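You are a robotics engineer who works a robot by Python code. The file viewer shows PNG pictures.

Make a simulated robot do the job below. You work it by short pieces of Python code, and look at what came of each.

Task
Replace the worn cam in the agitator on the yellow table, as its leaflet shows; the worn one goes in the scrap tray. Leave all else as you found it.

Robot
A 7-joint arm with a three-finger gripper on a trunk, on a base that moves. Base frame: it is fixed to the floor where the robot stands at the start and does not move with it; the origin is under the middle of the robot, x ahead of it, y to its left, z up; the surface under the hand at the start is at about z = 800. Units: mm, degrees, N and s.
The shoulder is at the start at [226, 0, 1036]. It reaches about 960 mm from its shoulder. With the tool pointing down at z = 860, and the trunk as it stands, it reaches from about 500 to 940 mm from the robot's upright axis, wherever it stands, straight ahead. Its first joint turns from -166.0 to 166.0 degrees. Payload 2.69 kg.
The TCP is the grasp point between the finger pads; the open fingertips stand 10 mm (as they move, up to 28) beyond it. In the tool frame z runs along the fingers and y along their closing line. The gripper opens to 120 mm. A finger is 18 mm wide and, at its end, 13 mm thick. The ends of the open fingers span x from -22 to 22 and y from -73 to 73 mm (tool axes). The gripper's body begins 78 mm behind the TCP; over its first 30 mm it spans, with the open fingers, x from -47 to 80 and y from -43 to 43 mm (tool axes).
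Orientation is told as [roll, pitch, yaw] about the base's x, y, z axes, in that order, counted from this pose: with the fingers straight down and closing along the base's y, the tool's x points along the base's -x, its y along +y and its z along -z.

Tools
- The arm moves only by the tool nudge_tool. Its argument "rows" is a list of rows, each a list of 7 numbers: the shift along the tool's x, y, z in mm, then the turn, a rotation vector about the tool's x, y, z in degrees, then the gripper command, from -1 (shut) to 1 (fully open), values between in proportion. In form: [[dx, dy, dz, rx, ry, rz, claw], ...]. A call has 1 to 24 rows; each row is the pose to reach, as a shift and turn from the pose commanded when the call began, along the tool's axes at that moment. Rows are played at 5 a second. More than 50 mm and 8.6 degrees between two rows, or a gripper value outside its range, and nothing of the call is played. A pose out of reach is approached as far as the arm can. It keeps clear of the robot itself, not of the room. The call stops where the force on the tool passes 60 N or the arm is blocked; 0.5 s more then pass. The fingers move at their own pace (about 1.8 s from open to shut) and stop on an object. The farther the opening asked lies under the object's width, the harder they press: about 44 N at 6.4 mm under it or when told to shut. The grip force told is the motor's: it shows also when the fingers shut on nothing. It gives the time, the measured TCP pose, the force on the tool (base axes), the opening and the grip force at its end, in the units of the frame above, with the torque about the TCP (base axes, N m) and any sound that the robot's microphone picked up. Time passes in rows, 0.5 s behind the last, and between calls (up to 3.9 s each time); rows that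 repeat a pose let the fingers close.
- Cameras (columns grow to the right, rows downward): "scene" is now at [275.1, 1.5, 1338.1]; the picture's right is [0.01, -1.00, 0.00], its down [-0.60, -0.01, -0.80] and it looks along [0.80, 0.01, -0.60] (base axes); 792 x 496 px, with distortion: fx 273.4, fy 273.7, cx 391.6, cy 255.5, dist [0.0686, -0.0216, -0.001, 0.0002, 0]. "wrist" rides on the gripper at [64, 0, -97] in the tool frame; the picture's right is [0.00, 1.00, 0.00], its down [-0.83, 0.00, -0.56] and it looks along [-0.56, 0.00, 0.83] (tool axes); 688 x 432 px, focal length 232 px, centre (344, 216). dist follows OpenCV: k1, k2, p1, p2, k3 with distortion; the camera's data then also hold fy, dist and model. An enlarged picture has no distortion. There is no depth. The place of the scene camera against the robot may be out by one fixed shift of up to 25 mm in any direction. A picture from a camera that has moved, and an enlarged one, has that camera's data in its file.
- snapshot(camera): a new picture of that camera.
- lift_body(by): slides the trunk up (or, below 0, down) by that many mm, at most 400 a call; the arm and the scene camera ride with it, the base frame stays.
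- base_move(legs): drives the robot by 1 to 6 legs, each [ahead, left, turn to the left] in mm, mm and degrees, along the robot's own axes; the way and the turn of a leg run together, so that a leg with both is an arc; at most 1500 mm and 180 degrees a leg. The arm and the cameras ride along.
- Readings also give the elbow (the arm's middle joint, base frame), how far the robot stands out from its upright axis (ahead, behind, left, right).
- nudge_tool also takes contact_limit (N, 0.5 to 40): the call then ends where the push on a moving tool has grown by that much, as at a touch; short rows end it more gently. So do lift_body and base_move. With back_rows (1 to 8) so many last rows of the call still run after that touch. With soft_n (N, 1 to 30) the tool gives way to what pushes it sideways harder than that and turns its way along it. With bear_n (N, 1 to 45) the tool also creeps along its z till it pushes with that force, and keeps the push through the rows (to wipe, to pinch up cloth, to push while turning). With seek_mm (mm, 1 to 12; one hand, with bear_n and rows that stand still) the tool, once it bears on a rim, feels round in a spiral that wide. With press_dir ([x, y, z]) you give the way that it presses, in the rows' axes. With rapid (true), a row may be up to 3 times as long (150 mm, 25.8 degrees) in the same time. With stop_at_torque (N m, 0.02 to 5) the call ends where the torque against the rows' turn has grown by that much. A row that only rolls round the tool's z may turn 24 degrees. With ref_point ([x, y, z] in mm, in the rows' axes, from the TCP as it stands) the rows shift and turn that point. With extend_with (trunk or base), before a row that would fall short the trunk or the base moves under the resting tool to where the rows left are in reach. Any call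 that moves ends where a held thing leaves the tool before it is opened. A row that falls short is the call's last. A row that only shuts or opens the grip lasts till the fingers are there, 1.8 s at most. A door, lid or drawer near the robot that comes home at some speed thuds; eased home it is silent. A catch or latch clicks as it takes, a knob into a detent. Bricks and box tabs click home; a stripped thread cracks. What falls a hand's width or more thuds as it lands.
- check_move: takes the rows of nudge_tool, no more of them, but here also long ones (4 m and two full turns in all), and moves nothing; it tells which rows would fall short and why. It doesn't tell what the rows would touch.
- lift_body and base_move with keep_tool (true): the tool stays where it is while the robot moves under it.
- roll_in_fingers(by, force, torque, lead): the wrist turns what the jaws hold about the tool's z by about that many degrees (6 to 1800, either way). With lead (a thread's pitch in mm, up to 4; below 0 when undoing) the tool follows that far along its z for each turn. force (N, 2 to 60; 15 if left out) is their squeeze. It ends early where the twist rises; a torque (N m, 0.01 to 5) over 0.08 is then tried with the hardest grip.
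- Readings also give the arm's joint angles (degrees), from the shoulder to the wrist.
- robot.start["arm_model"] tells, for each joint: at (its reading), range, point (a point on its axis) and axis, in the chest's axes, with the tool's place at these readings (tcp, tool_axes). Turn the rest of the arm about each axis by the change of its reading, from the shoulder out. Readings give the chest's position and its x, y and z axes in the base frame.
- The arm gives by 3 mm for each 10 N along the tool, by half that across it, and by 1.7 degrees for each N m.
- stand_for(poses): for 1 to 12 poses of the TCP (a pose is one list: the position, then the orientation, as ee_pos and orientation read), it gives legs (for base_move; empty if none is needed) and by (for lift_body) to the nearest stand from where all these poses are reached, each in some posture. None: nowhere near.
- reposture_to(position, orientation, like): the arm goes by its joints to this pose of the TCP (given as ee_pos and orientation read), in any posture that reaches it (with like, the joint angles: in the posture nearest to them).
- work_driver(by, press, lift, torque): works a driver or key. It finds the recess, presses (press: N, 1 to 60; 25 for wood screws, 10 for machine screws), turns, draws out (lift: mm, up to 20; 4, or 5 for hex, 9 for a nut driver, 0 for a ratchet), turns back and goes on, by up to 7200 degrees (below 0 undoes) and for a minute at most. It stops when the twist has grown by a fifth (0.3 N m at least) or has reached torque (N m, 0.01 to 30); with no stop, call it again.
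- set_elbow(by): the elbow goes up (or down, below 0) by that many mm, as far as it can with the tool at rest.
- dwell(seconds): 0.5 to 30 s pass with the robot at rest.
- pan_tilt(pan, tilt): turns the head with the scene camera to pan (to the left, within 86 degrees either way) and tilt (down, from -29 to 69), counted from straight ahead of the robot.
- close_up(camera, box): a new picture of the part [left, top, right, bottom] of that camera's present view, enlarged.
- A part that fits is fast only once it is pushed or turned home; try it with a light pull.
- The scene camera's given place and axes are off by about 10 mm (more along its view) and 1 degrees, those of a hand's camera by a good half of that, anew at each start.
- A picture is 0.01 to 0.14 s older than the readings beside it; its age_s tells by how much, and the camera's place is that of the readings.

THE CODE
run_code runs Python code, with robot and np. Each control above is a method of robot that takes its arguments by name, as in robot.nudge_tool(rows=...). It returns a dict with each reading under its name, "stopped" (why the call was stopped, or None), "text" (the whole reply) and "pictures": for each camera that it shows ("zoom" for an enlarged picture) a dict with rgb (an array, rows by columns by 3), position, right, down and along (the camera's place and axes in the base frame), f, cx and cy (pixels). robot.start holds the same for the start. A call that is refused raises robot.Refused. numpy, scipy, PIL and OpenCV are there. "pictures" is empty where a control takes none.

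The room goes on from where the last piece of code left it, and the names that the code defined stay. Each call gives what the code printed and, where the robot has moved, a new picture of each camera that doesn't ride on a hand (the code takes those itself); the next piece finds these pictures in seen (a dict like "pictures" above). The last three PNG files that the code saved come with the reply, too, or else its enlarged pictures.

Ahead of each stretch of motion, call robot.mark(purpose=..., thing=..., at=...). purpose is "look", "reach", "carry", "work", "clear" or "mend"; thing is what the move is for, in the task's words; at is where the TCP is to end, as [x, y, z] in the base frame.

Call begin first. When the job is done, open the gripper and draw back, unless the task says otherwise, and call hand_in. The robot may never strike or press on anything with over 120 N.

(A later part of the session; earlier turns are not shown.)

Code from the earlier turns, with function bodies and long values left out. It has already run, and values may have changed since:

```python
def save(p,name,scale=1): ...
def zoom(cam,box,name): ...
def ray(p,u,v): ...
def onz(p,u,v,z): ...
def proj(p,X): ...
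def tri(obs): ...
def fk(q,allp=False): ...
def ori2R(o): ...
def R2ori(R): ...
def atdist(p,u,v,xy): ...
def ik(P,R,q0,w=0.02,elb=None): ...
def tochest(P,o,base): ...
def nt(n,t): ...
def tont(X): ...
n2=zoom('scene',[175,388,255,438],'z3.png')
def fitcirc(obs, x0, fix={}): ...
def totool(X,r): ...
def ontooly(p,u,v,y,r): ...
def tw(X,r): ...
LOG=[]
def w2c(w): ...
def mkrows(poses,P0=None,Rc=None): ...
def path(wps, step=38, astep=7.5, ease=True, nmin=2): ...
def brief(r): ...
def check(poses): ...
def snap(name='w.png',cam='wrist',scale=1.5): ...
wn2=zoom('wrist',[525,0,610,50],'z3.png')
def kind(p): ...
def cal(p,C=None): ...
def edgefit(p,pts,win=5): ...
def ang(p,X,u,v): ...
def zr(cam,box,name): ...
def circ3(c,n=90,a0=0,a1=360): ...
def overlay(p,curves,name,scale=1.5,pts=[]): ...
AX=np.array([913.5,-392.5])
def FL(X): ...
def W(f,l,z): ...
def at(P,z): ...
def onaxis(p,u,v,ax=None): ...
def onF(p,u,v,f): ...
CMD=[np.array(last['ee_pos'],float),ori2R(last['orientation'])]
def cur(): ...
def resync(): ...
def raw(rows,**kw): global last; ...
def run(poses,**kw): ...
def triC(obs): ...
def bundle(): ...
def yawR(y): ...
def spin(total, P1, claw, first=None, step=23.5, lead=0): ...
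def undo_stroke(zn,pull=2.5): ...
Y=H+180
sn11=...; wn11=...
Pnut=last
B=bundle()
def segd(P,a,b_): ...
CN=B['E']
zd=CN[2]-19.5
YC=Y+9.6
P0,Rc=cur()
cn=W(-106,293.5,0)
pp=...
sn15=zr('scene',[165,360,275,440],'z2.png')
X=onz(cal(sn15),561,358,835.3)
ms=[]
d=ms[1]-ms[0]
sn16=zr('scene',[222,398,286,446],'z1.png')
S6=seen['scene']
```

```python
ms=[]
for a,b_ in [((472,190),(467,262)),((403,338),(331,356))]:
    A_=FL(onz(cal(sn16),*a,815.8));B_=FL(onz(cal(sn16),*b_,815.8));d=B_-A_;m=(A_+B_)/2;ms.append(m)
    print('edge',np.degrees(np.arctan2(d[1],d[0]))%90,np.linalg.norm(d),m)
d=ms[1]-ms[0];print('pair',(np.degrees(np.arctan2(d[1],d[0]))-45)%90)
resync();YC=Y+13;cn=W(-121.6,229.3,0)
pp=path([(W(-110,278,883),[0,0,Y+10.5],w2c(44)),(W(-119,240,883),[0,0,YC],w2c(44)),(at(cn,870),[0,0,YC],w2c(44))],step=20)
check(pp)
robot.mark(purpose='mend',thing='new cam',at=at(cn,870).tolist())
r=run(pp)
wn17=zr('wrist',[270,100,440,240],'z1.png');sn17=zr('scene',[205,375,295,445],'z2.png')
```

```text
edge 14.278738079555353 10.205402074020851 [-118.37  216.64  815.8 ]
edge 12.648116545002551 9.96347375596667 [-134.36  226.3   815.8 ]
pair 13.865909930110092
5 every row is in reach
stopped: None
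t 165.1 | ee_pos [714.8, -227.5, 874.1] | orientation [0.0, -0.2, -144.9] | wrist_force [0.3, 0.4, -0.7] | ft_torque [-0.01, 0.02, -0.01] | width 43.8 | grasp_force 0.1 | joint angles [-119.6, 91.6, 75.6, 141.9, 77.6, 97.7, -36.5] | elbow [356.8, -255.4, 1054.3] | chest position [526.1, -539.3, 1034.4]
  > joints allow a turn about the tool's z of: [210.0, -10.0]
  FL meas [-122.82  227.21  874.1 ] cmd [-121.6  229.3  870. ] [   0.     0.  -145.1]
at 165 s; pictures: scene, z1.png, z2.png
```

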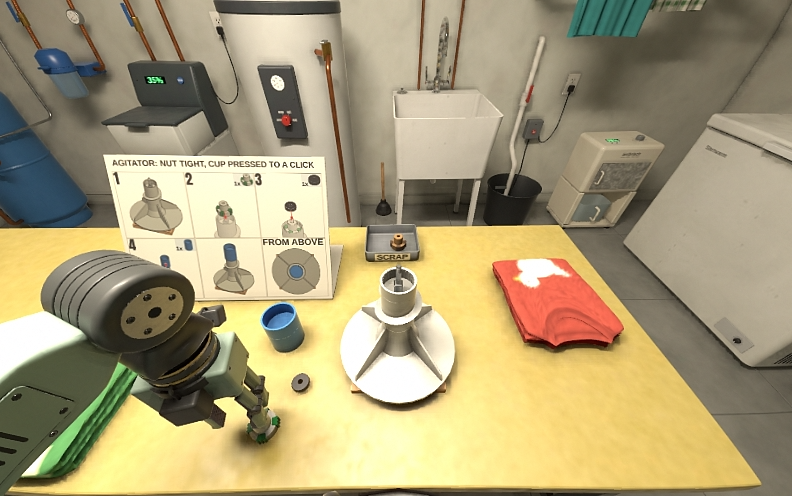

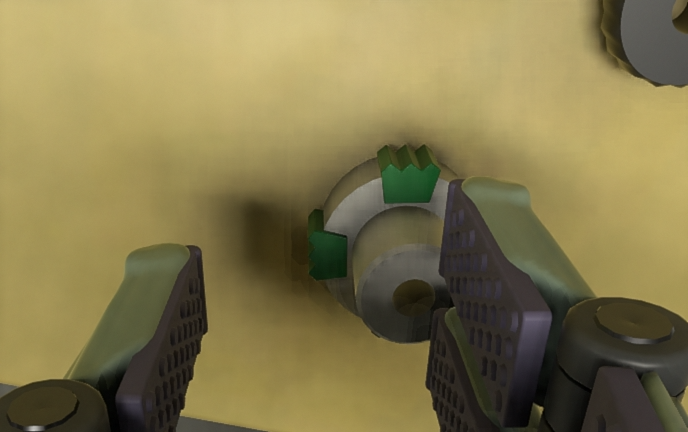

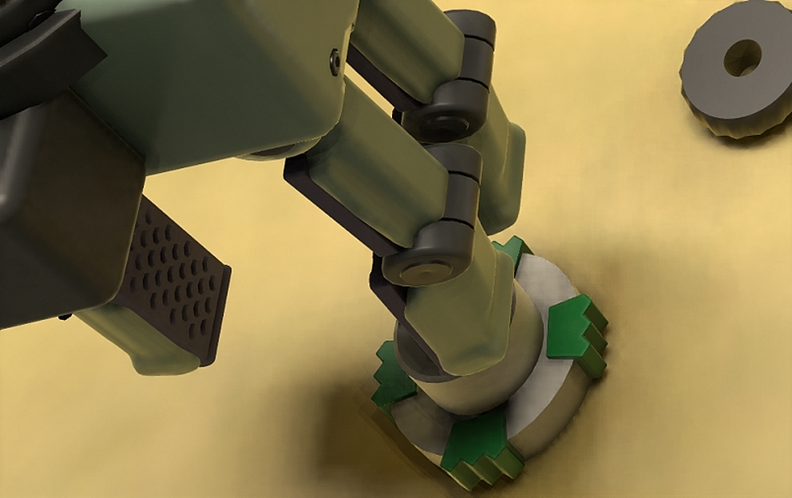

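```python
print('before',FL(onz(cal(wn17),414,298,835.3)))
r=robot.dwell(seconds=1.0);last=r;brief(r);print(FL(r['ee_pos']))
wn18=zr('wrist',[270,100,440,240],'z1.png');sn18=zr('scene',[205,375,295,445],'z2.png')
```

```text
before [-126.41  206.59  835.3 ]
stopped: None
t 166.1 | ee_pos [714.9, -227.5, 874.0] | orientation [0.1, -0.2, -145.0] | wrist_force [-0.4, 0.0, 0.4] | ft_torque [0.03, 0.0, 0.01] | width 43.8 | grasp_force 0.1 | joint angles [-119.6, 91.6, 75.6, 141.9, 77.6, 97.7, -36.5] | elbow [356.8, -255.4, 1054.3] | chest position [526.1, -539.4, 1034.3]
  > mean force: [0.24, 0.12, 0.14]
[-122.73  227.17  874.  ]
at 166 s; pictures: scene, z1.png, z2.png
```

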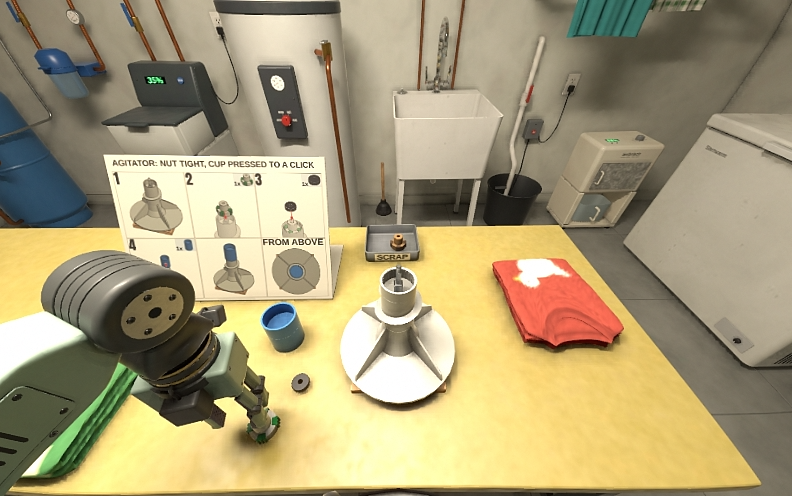

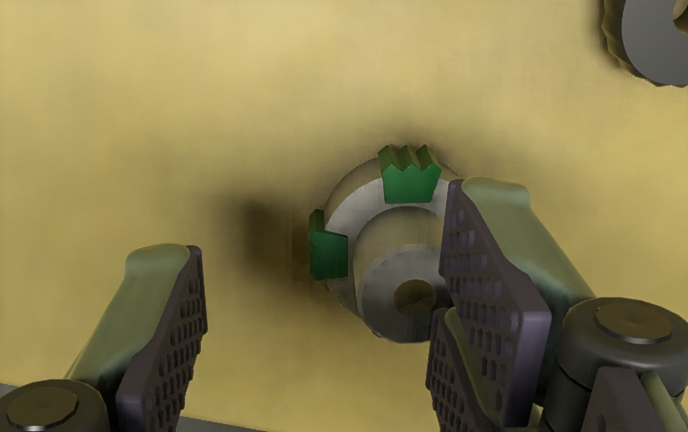

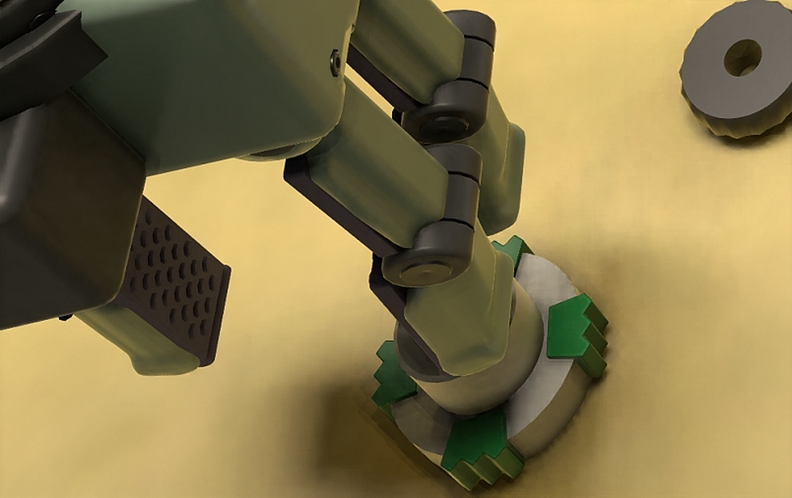

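```python
Xc=onz(cal(wn18),414.5,298,835.3);print(FL(Xc),totool(Xc,last))
for p,prs in ((wn18,[((387,202),(431,203)),((348,237),(347,276))]),(sn18,[((549,311),(547,357))])):
    ms=[]
    for a,b_ in prs:
        A_=FL(onz(cal(p),*a,815.8));B_=FL(onz(cal(p),*b_,815.8));d=B_-A_;m=(A_+B_)/2;ms.append(m)
        print('edge',np.degrees(np.arctan2(d[1],d[0]))%90,np.linalg.norm(d),m,np.degrees(np.arctan2(*(m-FL(Xc))[1::-1]))%90)
    if len(ms)>1: d=ms[1]-ms[0];print('pair',(np.degrees(np.arctan2(d[1],d[0]))-45)%90)
resync();YC=Y+14
pp=path([(at(Xc,872)+0.12*(at(CMD[0],0)-at(Xc,0)),[0,0,YC],w2c(44)),(at(Xc,862),[0,0,YC],w2c(42)),(at(Xc,851),[0,0,YC],w2c(40))],step=10)
pp.append(pp[-1])
t=robot.check_move(rows=mkrows(pp))['text'];print(t)
if 'every row is in reach' in t:
    robot.mark(purpose='reach',thing='new cam',at=at(Xc,851).tolist())
    r=run(pp,contact_limit=6)
    wn19=zr('wrist',[270,120,440,260],'z1.png');sn19=zr('scene',[215,385,305,455],'z2.png')
```

```text
[-126.23  206.47  835.3 ] [-7.97 19.29 38.76]
edge 11.740822090674115 10.044982365360104 [-112.65  209.72  815.8 ] 13.4614276430362
edge 13.353689731816559 10.243785898798249 [-129.03  219.92  815.8 ] 11.766375096840108
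pair 13.097961863305585
edge 14.327957102626698 9.327033238338883 [-123.2   197.91  815.8 ] 19.476107972382025
every row is in reach
stopped: None
t 168.5 | ee_pos [719.8, -247.2, 850.2] | orientation [-0.2, 0.0, -144.3] | wrist_force [-0.7, 0.0, 1.0] | ft_torque [0.02, 0.0, 0.02] | width 39.9 | grasp_force 0.0 | joint angles [-119.2, 90.7, 78.4, 145.6, 80.1, 96.1, -40.9] | elbow [361.0, -248.6, 1040.0] | chest position [524.6, -540.6, 1030.1]
  > joints allow a turn about the tool's z of: [210.0, -40.0]
  FL meas [-125.53  207.06  850.2 ] cmd [-126.23  206.47  851.  ] [   0.     0.  -144.1]
at 169 s; pictures: scene, z1.png, z2.png
```

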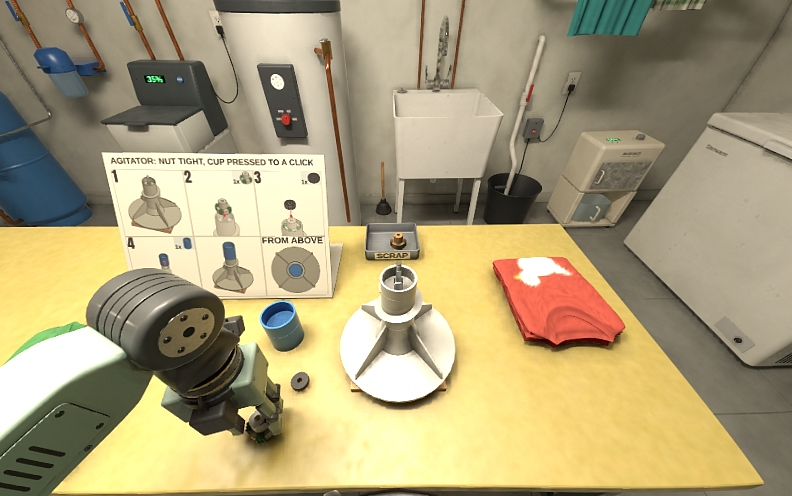

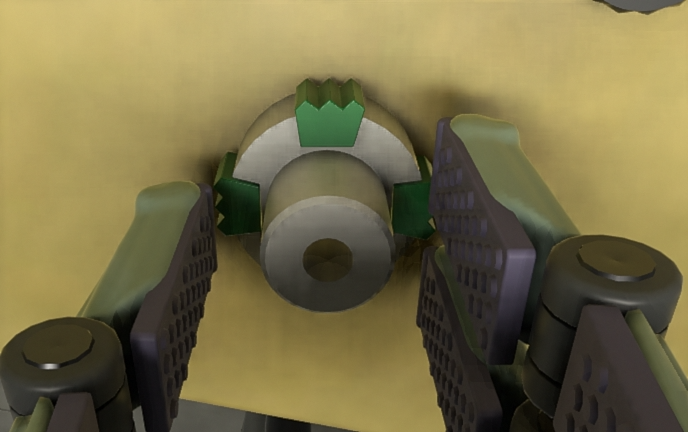

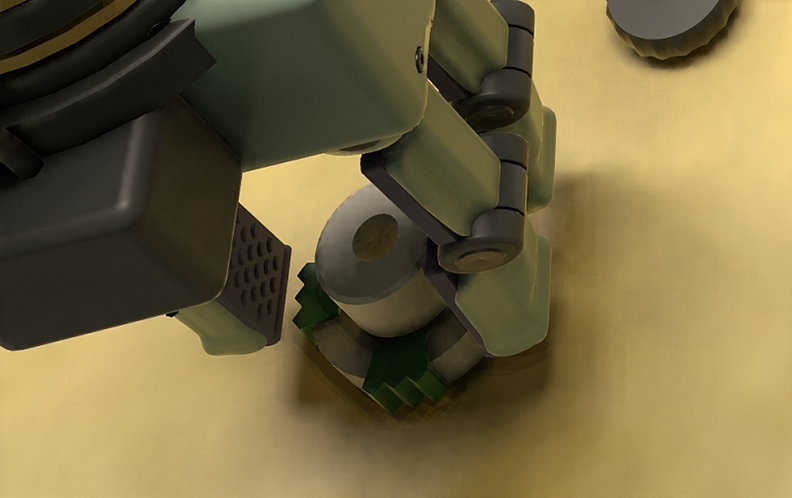

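```python
X,e=triC([(wn19,328,260),(sn19,376,238)]);tt=totool(X,last);print(FL(X),tt,e, totool(onz(cal(wn19),328,260,835.3),last))
resync()
robot.mark(purpose='reach',thing='new cam',at=tw([0.5,1.0,0],last).tolist())
r=raw([[0.5,1.0,0,0,0,0,w2c(32)],[0.5,1.0,0,0,0,0,-1]])
Gnew=last
wn20=zr('wrist',[270,120,440,260],'z1.png')
P0,Rc=cur();f0,l0,_=FL(P0)
AXN=W(2.4,1.2,0);YP=Y-0.3
if 20<r['width']<26:
    robot.mark(purpose='carry',thing='new cam',at=at(AXN,1077).tolist())
    pp=path([(at(P0,885),[0,0,YC],-1),(W(f0*.85,l0*.88,990),[0,0,YC-4],-1),(W(-52,90,1075),[0,0,YP+4],-1),(W(-6,14,1092),[0,0,YP],-1),(at(AXN,1078),[0,0,YP],-1)],step=34)
    pp.append(pp[-1])
    r=run(pp)
    wn21=zr('wrist',[270,100,440,260],'z2.png');sn21=zr('scene',[355,228,445,305],'z3.png')
```

```text
[-124.95  210.21  834.41] [ 1.31 -2.86 15.8 ] [1.39 1.39] [ 2.45 -1.6  14.91]
stopped: None
t 169.6 | ee_pos [720.1, -248.6, 848.9] | orientation [-0.2, 0.0, -144.3] | wrist_force [0.7, 0.2, -0.3] | ft_torque [0.02, -0.02, 0.02] | width 22.3 | grasp_force 43.5 | joint angles [-118.9, 90.7, 78.5, 145.6, 80.1, 96.0, -41.2] | elbow [362.3, -246.7, 1041.9] | chest position [524.6, -540.6, 1030.1]
  > joints allow a turn about the tool's z of: [210.0, -60.0]
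  FL meas [-125.77  205.65  848.9 ] cmd [-124.8   206.21  850.2 ] [  -0.2    0.  -144.3]
stopped: None
t 172.8 | ee_pos [915.7, -388.5, 1077.2] | orientation [0.0, 0.1, -158.4] | wrist_force [-1.0, -0.8, -0.3] | ft_torque [0.02, 0.0, -0.01] | width 22.3 | grasp_force 43.3 | joint angles [-71.4, 117.3, 55.6, 119.3, 48.7, 102.3, -60.9] | elbow [631.9, -190.7, 1214.1] | chest position [524.4, -540.5, 1030.1]
  > joints allow a turn about the tool's z of: [240.0, 0.0]
  FL meas [   3.53    2.89 1077.2 ] cmd [   2.4    1.2 1078. ] [   0.     0.  -158.4]
at 173 s; pictures: scene, z1.png, z2.png, z3.png
```

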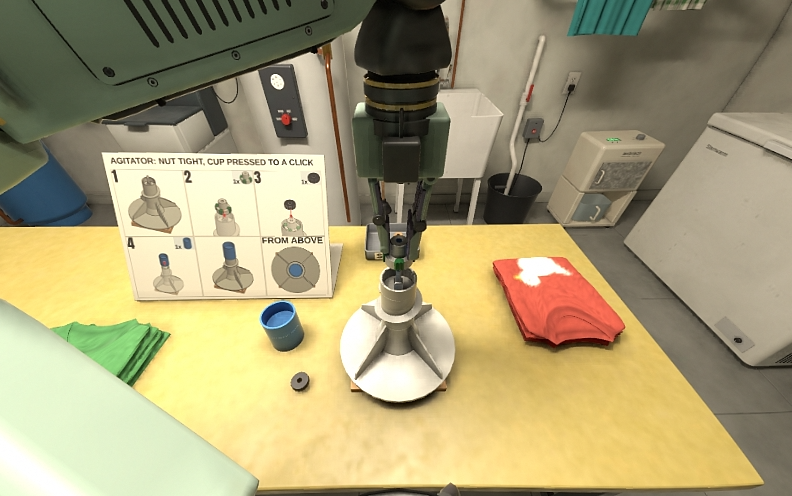

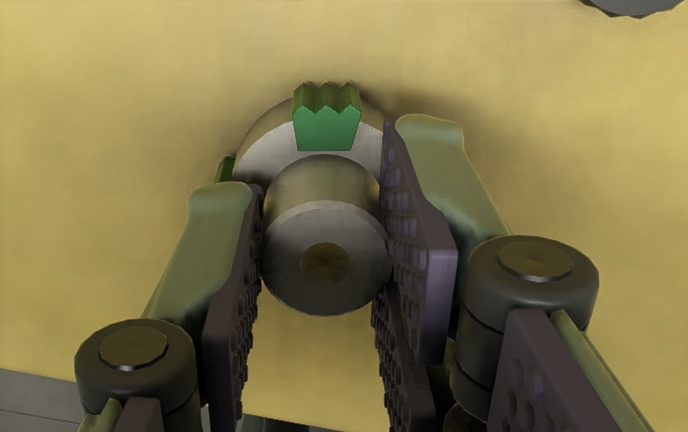

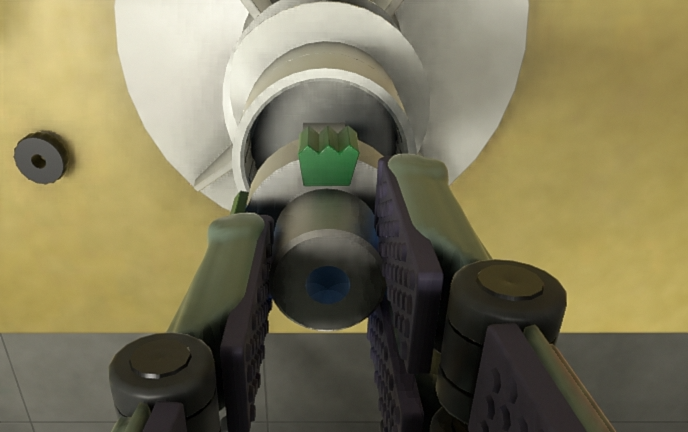

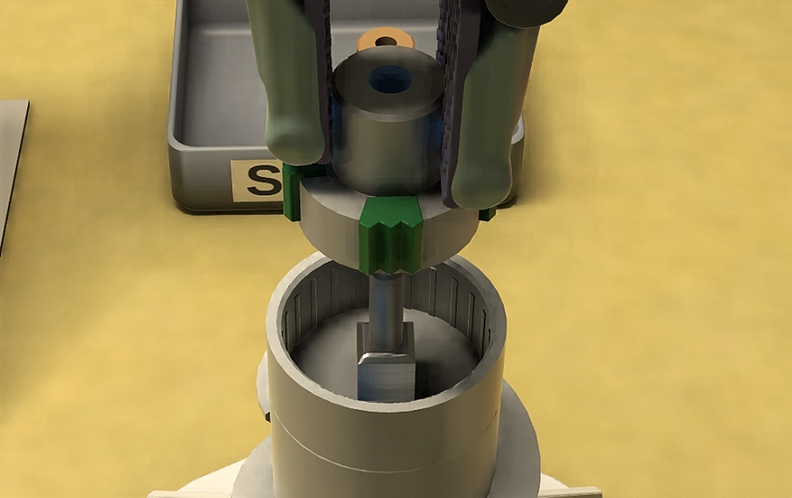

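```python
X,e=triC([(wn21,327,285),(sn21,391,79)]);print('cam top',FL(X),totool(X,last),e)
print('scene only',onF(sn21,391,79,2.6))
ob=[(cal(sn21),[(266,315),(507,315),(386,412),(300,381),(473,381)]),(cal(wn21),[(233,165),(323,69),(258,96),(388,96),(415,155)])]
c,e=fitcirc(ob,[*AX,993,27]);print('barrel both',FL(c[:3]),c[3],e)
for o in ob:
    c,e=fitcirc([o],[*AX,993,27],{'z':993});print('barrel',FL(c[:3]),c[3],e)
print('wrist cam hole',FL(onz(cal(wn21),327,285,X[2])))
for u,v in [(358,401),(415,400)]:print(onF(sn21,u,v,2.5-6.5))
print('front dog',onF(sn21,359,272,2.6-22.5),onF(sn21,421,271,2.6-22.5))
```

```text
cam top [   3.94    1.82 1063.8 ] [ 0.39  1.07 13.4 ] [1.07 1.07]
scene only [   2.6     0.81 1064.88]
barrel both [  3.58   1.89 993.92] 27.535606201096684 0.8419407789940269
barrel [  4.56   0.87 993.  ] 27.723748945001574 0.42529833716863
barrel [  3.67   2.92 993.  ] 27.382529178371914 0.14694611740034383
wrist cam hole [   3.98    2.89 1063.8 ]
[ -4.     7.49 974.09]
[ -4.    -5.85 974.17]
front dog [ -19.9     7.71 1032.27] [ -19.9    -5.04 1032.33]
at 173 s; pictures: none, as the robot has not moved
```

```python
robot.mark(purpose='work',thing='new cam',at=at(CMD[0],1023).tolist())
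r=raw([[0,0,z,0,0,0,-1] for z in (5,10,16,22,28,33,38,42,46,50,53,55,57)],contact_limit=7)
wn22=zr('wrist',[270,120,440,260],'z1.png');sn22=zr('scene',[360,248,438,308],'z2.png')
```

```text
stopped: stopped in row 13: the force on the tool changed by as much as was asked; the commanded pose now lies on the row's line, as far along as the tool got
t 176.2 | ee_pos [914.5, -389.6, 1025.1] | orientation [0.0, 0.1, -158.4] | wrist_force [-1.1, -0.8, 0.0] | ft_torque [-0.03, 0.04, 0.0] | width 22.3 | grasp_force 43.3 | joint angles [-71.6, 113.5, 60.4, 125.8, 53.6, 97.7, -62.8] | elbow [632.0, -177.8, 1192.1] | chest position [525.3, -539.1, 1029.7]
  > joints allow a turn about the tool's z of: [240.0, -10.0]
  > stopped in row 13: the force on the tool changed by as much as was asked; the commanded pose now lies on the row's line, as far along as the tool got
  FL meas [   2.01    2.32 1025.1 ] cmd [   2.01    2.32 1025.1 ] [   0.     0.1 -158.4]
at 176 s; pictures: scene, z1.png, z2.png
```

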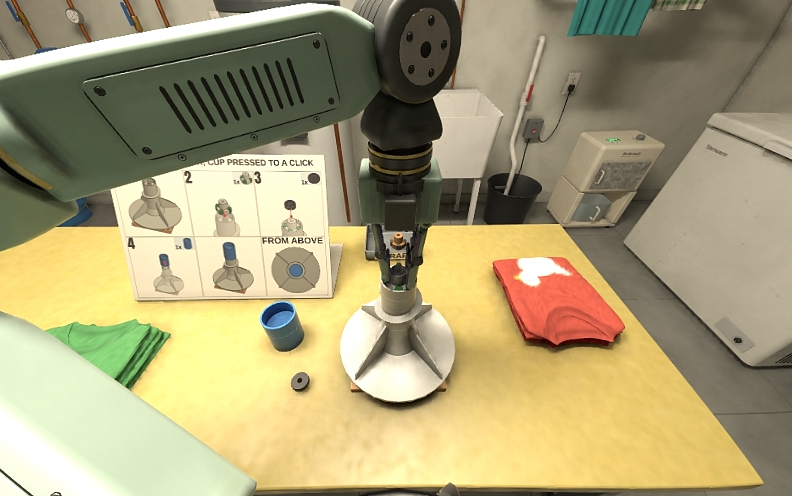

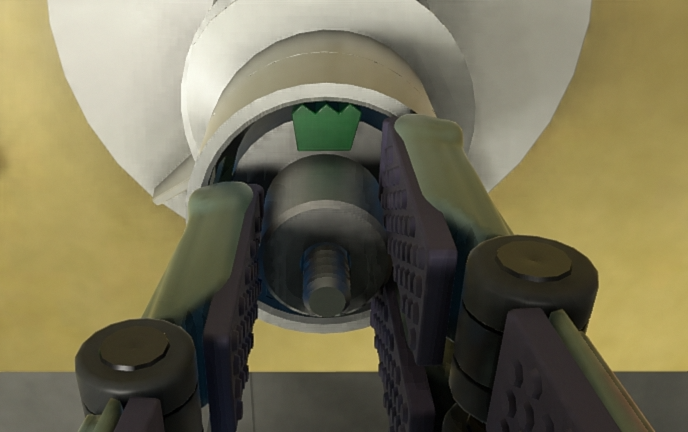

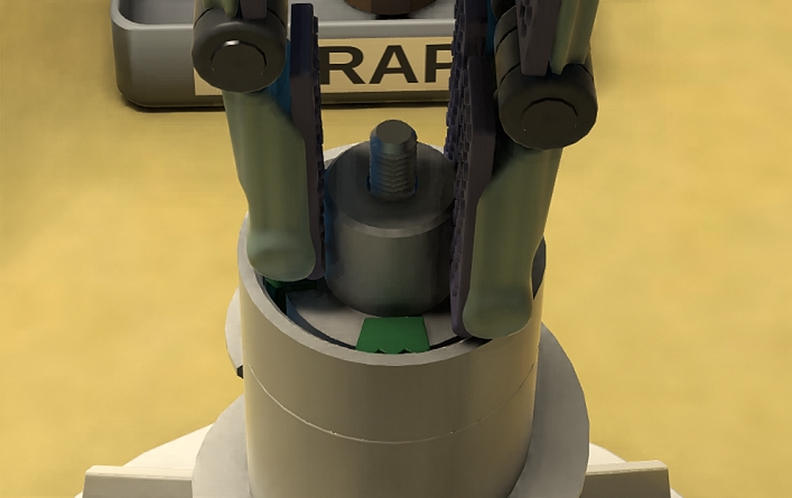

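```python
Pnew=last
robot.mark(purpose='clear',thing='new cam',at=at(CMD[0],1062).tolist())
r=raw([[0,0,-0.5,0,0,0,w2c(42)]]);resync()
P0,Rc=cur();nn=W(-62.4,167.3,0)
robot.mark(purpose='reach',thing='nut',at=at(nn,830).tolist())
pp=path([(at(P0,1050),[0,0,Y],w2c(44)),(W(-10,35,1068),[0,0,Y],w2c(46)),(W(-42,125,1025),[0,0,Y],w2c(48)),(W(-60,164,930),[0,0,Y],w2c(48)),(at(nn,852),[0,0,Y],w2c(48))],step=34)
pp.append(pp[-1])
r=run(pp)
wn23=zr('wrist',[270,100,440,240],'z1.png');sn23=zr('scene',[365,253,433,308],'z2.png');st23=zr('scene',[255,350,345,420],'z3.png')
```

```text
stopped: None
t 176.9 | ee_pos [914.5, -389.6, 1025.0] | orientation [0.0, 0.0, -158.4] | wrist_force [0.2, 0.7, -0.4] | ft_torque [0.01, 0.01, 0.01] | width 42.0 | grasp_force 0.0 | joint angles [-71.6, 113.5, 60.4, 125.8, 53.6, 97.7, -62.8] | elbow [632.0, -177.8, 1192.1] | chest position [525.4, -539.1, 1029.8]
  > joints allow a turn about the tool's z of: [240.0, -10.0]
  FL meas [   2.01    2.32 1025.  ] cmd [   2.01    2.32 1025.6 ] [   0.     0.1 -158.4]
stopped: None
t 180.0 | ee_pos [793.7, -260.7, 850.2] | orientation [-0.1, 0.0, -158.0] | wrist_force [0.6, -0.8, 0.6] | ft_torque [-0.01, 0.01, -0.01] | width 47.9 | grasp_force 0.0 | joint angles [-104.0, 97.0, 81.6, 141.8, 79.2, 89.6, -38.4] | elbow [436.7, -197.0, 1081.7] | chest position [527.0, -540.0, 1032.8]
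  > joints allow a turn about the tool's z of: [210.0, -130.0]
  FL meas [-61.99 166.97 850.2 ] cmd [-62.4 167.3 852. ] [   0.     0.  -158.1]
at 180 s; pictures: scene, z1.png, z2.png, z3.png
```

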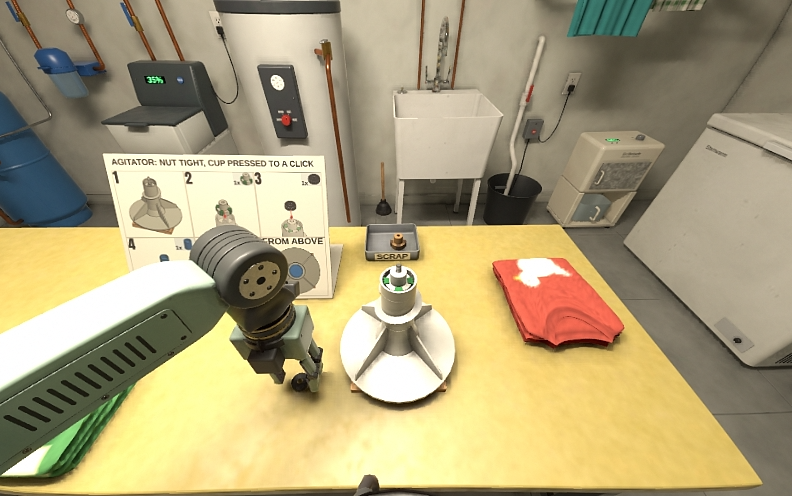

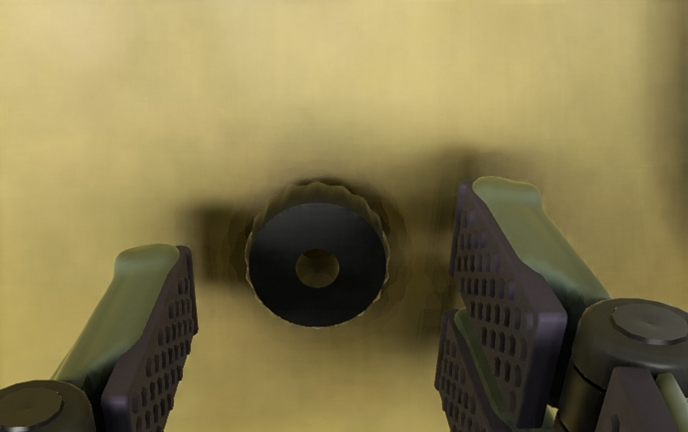

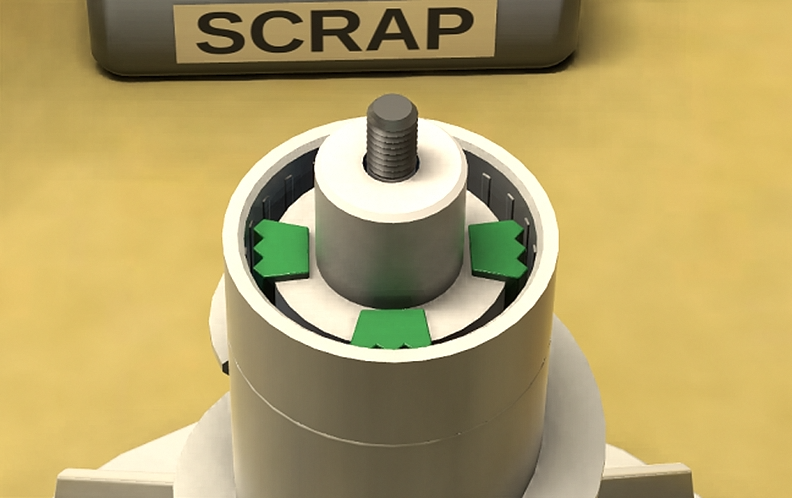

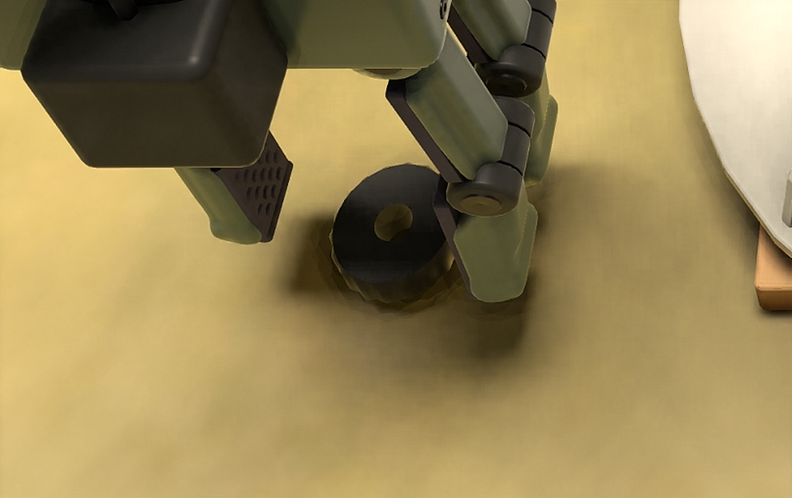

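```python
Xn=onz(cal(wn23),318,268,813.5);tt=totool(Xn,last);print(FL(Xn),tt,'as placed',totool(onz(cal(wn11),322,261,813.5),Pnut))
X,e=triC([(wn23,318,268),(st23,393,222)]);print(FL(X),totool(X,last),e)
resync();dz=CMD[0][2]-829.5
robot.mark(purpose='reach',thing='nut',at=at(Xn,829.5).tolist())
r=raw([[tt[0]*.6,tt[1]*.6,dz*.45,0,0,0,w2c(45)],[tt[0],tt[1],dz*.85,0,0,0,w2c(41)],[tt[0],tt[1],dz,0,0,0,w2c(38)],[tt[0],tt[1],dz,0,0,0,-1]])
Gn2=last
wn24=zr('wrist',[270,120,440,260],'z1.png')
P0,Rc=cur();f0,l0,_=FL(P0)
AXN=W(2.4,1.6,0)
if 27<r['width']<32:
    robot.mark(purpose='carry',thing='nut',at=at(AXN,1057).tolist())
    pp=path([(at(P0,870),[0,0,Y],-1),(W(f0*.85,l0*.88,985),[0,0,Y],-1),(W(-26,78,1062),[0,0,Y],-1),(W(-1,12,1074),[0,0,Y],-1),(at(AXN,1058),[0,0,Y],-1)],step=34)
    pp.append(pp[-1])
    r=run(pp)
    wn25=zr('wrist',[270,120,440,260],'z2.png');sn25=zr('scene',[360,238,438,298],'z3.png')
```

```text
[-61.69 168.07 813.5 ] [ 0.31 -1.03 36.7 ] as placed [ 0.08 -2.57 14.9 ]
[-62.46 169.27 813.02] [-0.46 -2.24 37.19] [1.3 1.3]
stopped: None
t 181.7 | ee_pos [794.7, -260.2, 829.5] | orientation [-0.1, 0.0, -158.0] | wrist_force [-0.1, -0.8, 0.1] | ft_torque [0.0, 0.04, -0.01] | width 29.2 | grasp_force 43.9 | joint angles [-103.7, 95.8, 85.3, 142.0, 82.8, 88.2, -38.6] | elbow [438.4, -193.6, 1072.2] | chest position [527.0, -540.1, 1032.8]
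  > joints allow a turn about the tool's z of: [210.0, -130.0]
  FL meas [-60.88 167.06 829.5 ] cmd [-61.69 168.04 829.5 ] [  -0.1    0.  -158. ]
stopped: None
t 184.7 | ee_pos [915.0, -392.5, 1060.8] | orientation [0.0, 0.0, -158.0] | wrist_force [0.6, -0.7, 0.0] | ft_torque [-0.01, 0.02, 0.03] | width 29.2 | grasp_force 43.8 | joint angles [-71.5, 116.2, 56.9, 121.8, 50.0, 100.5, -62.2] | elbow [631.6, -184.3, 1206.9] | chest position [526.1, -540.2, 1031.4]
  > joints allow a turn about the tool's z of: [240.0, -10.0]
  FL meas [   1.39   -0.56 1060.8 ] cmd [   2.4    1.6 1058. ] [   0.     0.  -158.1]
at 185 s; pictures: scene, z1.png, z2.png, z3.png
```

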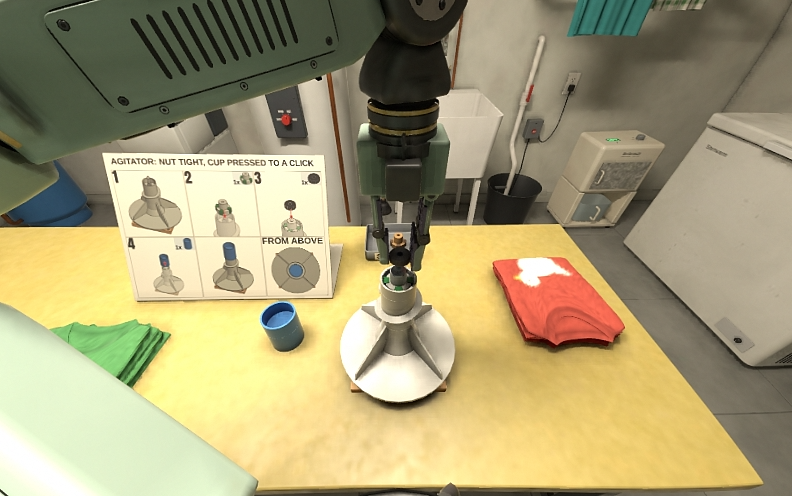

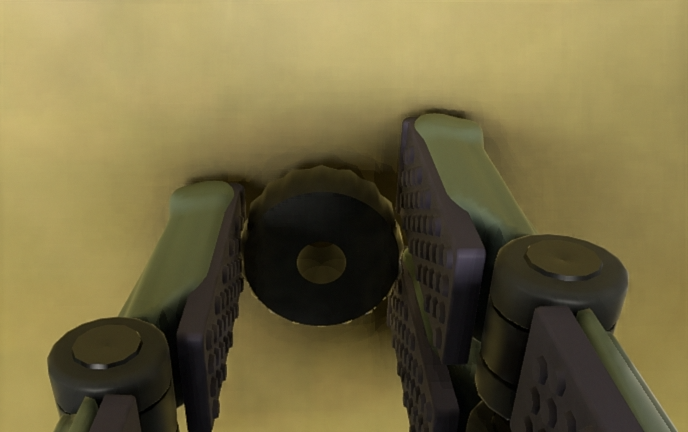

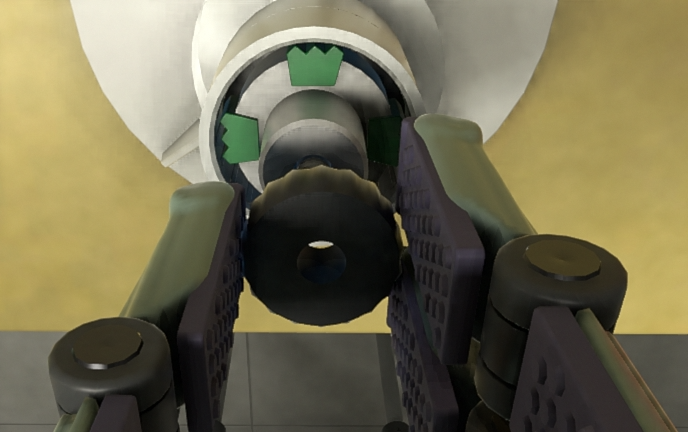

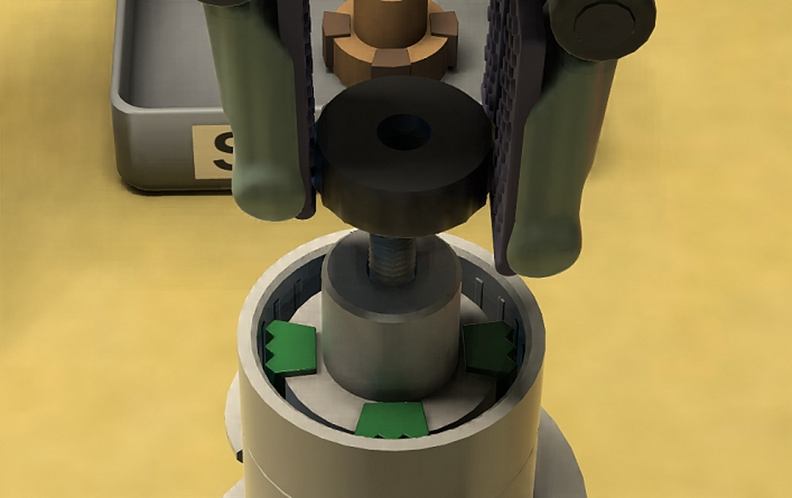

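```python
X,e=triC([(wn25,322,262),(sn25,404,132)]);print('nut top',FL(X),totool(X,last),e)
Xh,e=triC([(wn25,313,166),(sn25,392,270)]);print('hub top',FL(Xh),totool(Xh,last),e)
print('scene',onF(sn25,404,132,2.6),onF(sn25,392,270,2.6))
ob=[(cal(sn25),[(238,338),(546,338),(390,451),(280,415),(502,415)]),(cal(wn25),[(199,140),(313,26),(232,57),(394,57),(424,110)])]
c,e=fitcirc(ob,[*AX,993,27]);print('barrel both',FL(c[:3]),c[3],e)
for o in ob:
    c,e=fitcirc([o],[*AX,993,27],{'z':993});print('barrel',FL(c[:3]),c[3],e)
print('wrist nut',FL(onz(cal(wn25),322,262,X[2])),'hub',FL(onz(cal(wn25),313,166,1009.7)))
```

```text
nut top [   0.19    0.54 1044.18] [-1.2  -1.1  16.62] [0.98 0.98]
hub top [   4.      2.06 1008.65] [ 2.61 -2.62 52.15] [1.1 1.1]
scene [   2.6    -0.57 1042.07] [   2.6     1.02 1010.03]
barrel both [  3.06   2.03 994.13] 27.76123789400384 0.8407754378077331
barrel [  3.76   0.95 993.  ] 27.60865145624412 0.19612964105911107
barrel [  3.06   3.18 993.  ] 27.743657226013106 0.08186705958043412
wrist nut [   0.23    1.52 1044.18] hub [   4.49    3.17 1009.7 ]
at 185 s; pictures: none, as the robot has not moved
```

```python
resync()
robot.mark(purpose='work',thing='nut',at=tw([2.5,-1.6,15],last).tolist())
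r=raw([[2.5,-1.6,z,0,0,0,-1] for z in (2,4.5,7,9.5,12,14,16,18,20)],contact_limit=4)
wn26=zr('wrist',[270,120,440,260],'z1.png');sn26=zr('scene',[360,238,438,298],'z2.png')
```

```text
stopped: stopped in row 5: the force on the tool changed by as much as was asked; the commanded pose now lies on the row's line, as far along as the tool got
t 186.2 | ee_pos [916.3, -389.0, 1053.0] | orientation [-0.1, 0.0, -158.0] | wrist_force [0.8, -0.4, 0.7] | ft_torque [0.0, 0.0, 0.02] | width 29.2 | grasp_force 44.3 | joint angles [-71.6, 115.6, 58.0, 122.3, 51.0, 100.0, -61.8] | elbow [630.0, -188.5, 1204.9] | chest position [526.1, -540.3, 1031.4]
  > joints allow a turn about the tool's z of: [240.0, -10.0]
  > stopped in row 5: the force on the tool changed by as much as was asked; the commanded pose now lies on the row's line, as far along as the tool got
  FL meas [   3.9    2.2 1053. ] cmd [   3.9    2.2 1053. ] [  -0.1    0.  -158. ]
at 186 s; pictures: scene, z1.png, z2.png
```

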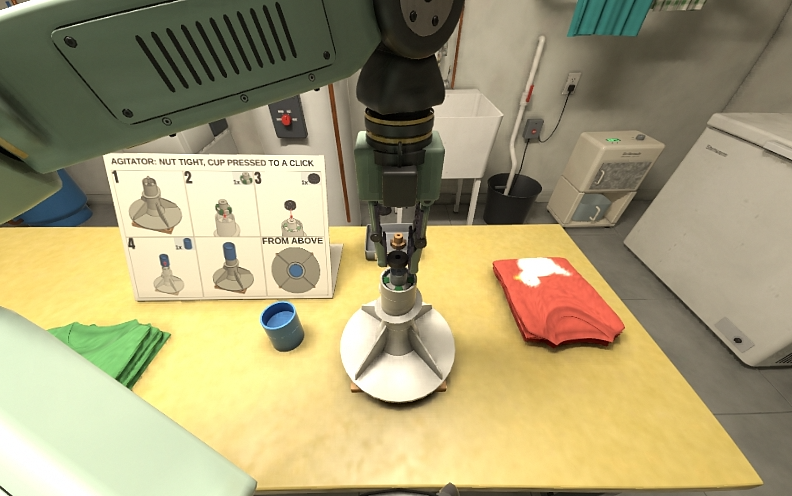

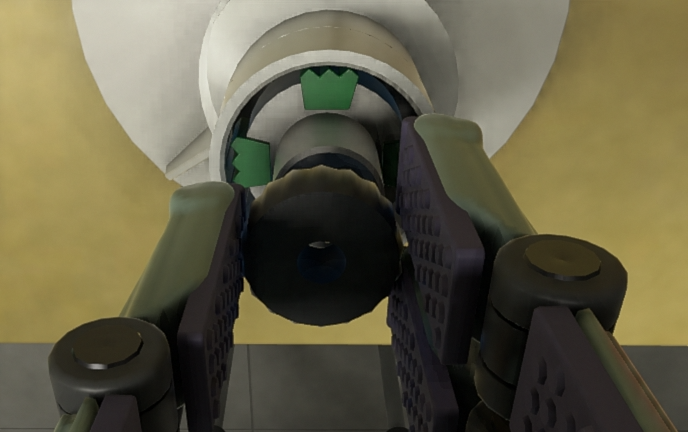

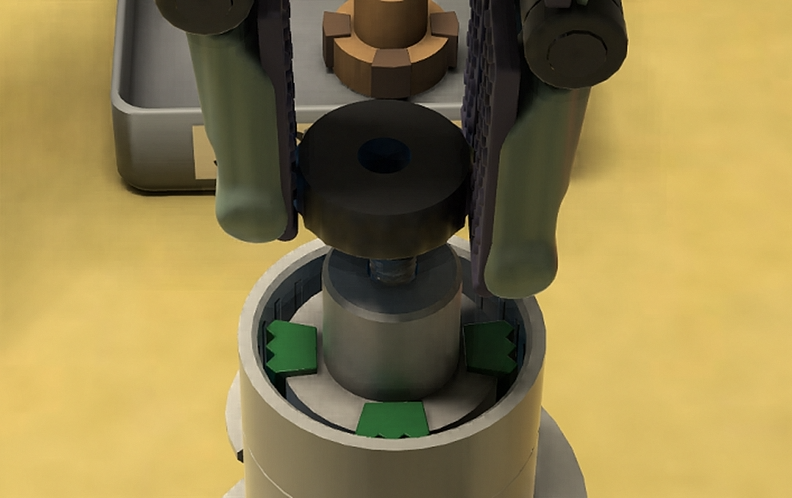

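```python
X,e=triC([(wn26,322,262),(sn26,384,155)]);print('nut top',FL(X),totool(X,last),e)
print('scene',onF(sn26,384,155,2.6),onF(sn26,392,270,2.6))
ob=[(cal(sn26),[(238,338),(546,338),(390,451),(280,415),(502,415)]),(cal(wn26),[(211,165),(328,50),(245,82),(411,82)])]
c,e=fitcirc(ob,[*AX,993,27]);print('barrel both',FL(c[:3]),c[3],e)
for o in ob:
    c,e=fitcirc([o],[*AX,993,27],{'z':993});print('barrel',FL(c[:3]),c[3],e)
print('wrist nut',FL(onz(cal(wn26),322,262,X[2])))
```

```text
nut top [   2.87    3.91 1036.84] [-1.03 -1.68 16.16] [1.24 1.24]
scene [   2.6     2.68 1037.1 ] [   2.6     1.02 1010.12]
barrel both [  2.21   1.82 995.5 ] 27.925143714797763 0.8118427242715072
barrel [  3.85   0.94 993.  ] 27.608582310790876 0.19586912281501936
barrel [  2.3    3.55 993.  ] 27.34120241378878 0.040461836340144684
wrist nut [   2.91    5.16 1036.84]
at 186 s; pictures: none, as the robot has not moved
```

```python
robot.mark(purpose='work',thing='nut',at=tw([-0.3,1.6,7],last).tolist())
r=raw([[-0.3,1.6,z,0,0,0,-1] for z in (-0.5,1,3,5,6.5,8,9.5,11,12.5)],contact_limit=4)
wn27=zr('wrist',[270,120,440,260],'z1.png');sn27=zr('scene',[360,238,438,298],'z2.png')
```

```text
stopped: stopped in row 8: the force on the tool changed by as much as was asked; the commanded pose now lies on the row's line, as far along as the tool got
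t 188.4 | ee_pos [915.5, -390.4, 1045.3] | orientation [0.0, -0.1, -158.0] | wrist_force [-0.1, 0.9, 0.7] | ft_torque [-0.08, 0.0, 0.0] | width 29.2 | grasp_force 44.4 | joint angles [-71.5, 115.3, 58.6, 123.1, 51.4, 99.2, -62.2] | elbow [628.0, -181.6, 1198.1] | chest position [526.2, -540.3, 1031.3]
  > joints allow a turn about the tool's z of: [240.0, -10.0]
  > stopped in row 8: the force on the tool changed by as much as was asked; the commanded pose now lies on the row's line, as far along as the tool got
  FL meas [   2.64    1.2  1045.3 ] cmd [   2.64    1.2  1045.3 ] [   0.    -0.1 -158. ]
at 188 s; pictures: scene, z1.png, z2.png
```

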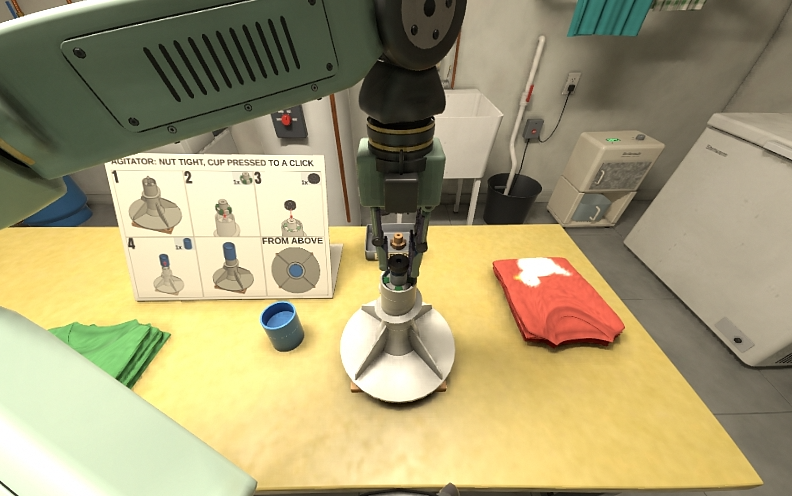

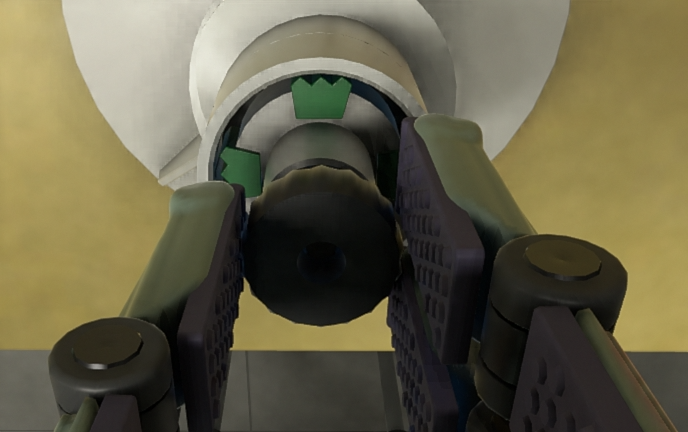

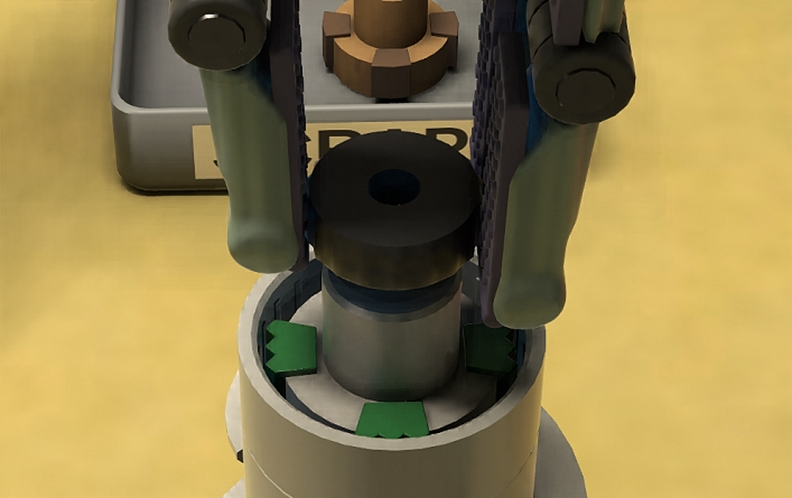

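```python
robot.mark(purpose='work',thing='nut',at=at(CMD[0],1044).tolist())
rows=[[0,0,0,0,0,0,-1]]+spin(222,CMD[0],-1,step=20)
r=raw(rows,bear_n=5,stop_at_torque=0.35)
wn28=zr('wrist',[270,120,440,260],'z1.png');sn28=zr('scene',[360,238,438,298],'z2.png')
```

```text
stopped: None
t 191.9 | ee_pos [915.3, -390.4, 1044.3] | orientation [0.1, 0.1, -20.2] | wrist_force [-5.4, -0.8, 4.0] | ft_torque [-0.1, 0.28, 0.04] | width 29.2 | grasp_force 44.2 | joint angles [-59.0, 97.9, 50.8, 123.4, 59.0, 116.6, 147.2] | elbow [700.5, -159.1, 1103.7] | chest position [525.7, -540.4, 1031.5]
  > joints allow a turn about the tool's z of: [20.0, -90.0]
  FL meas [   2.45    1.28 1044.3 ] cmd [   2.45    1.28 1044.3 ] [  0.1   0.1 -20.2]
at 192 s; pictures: scene, z1.png, z2.png
```

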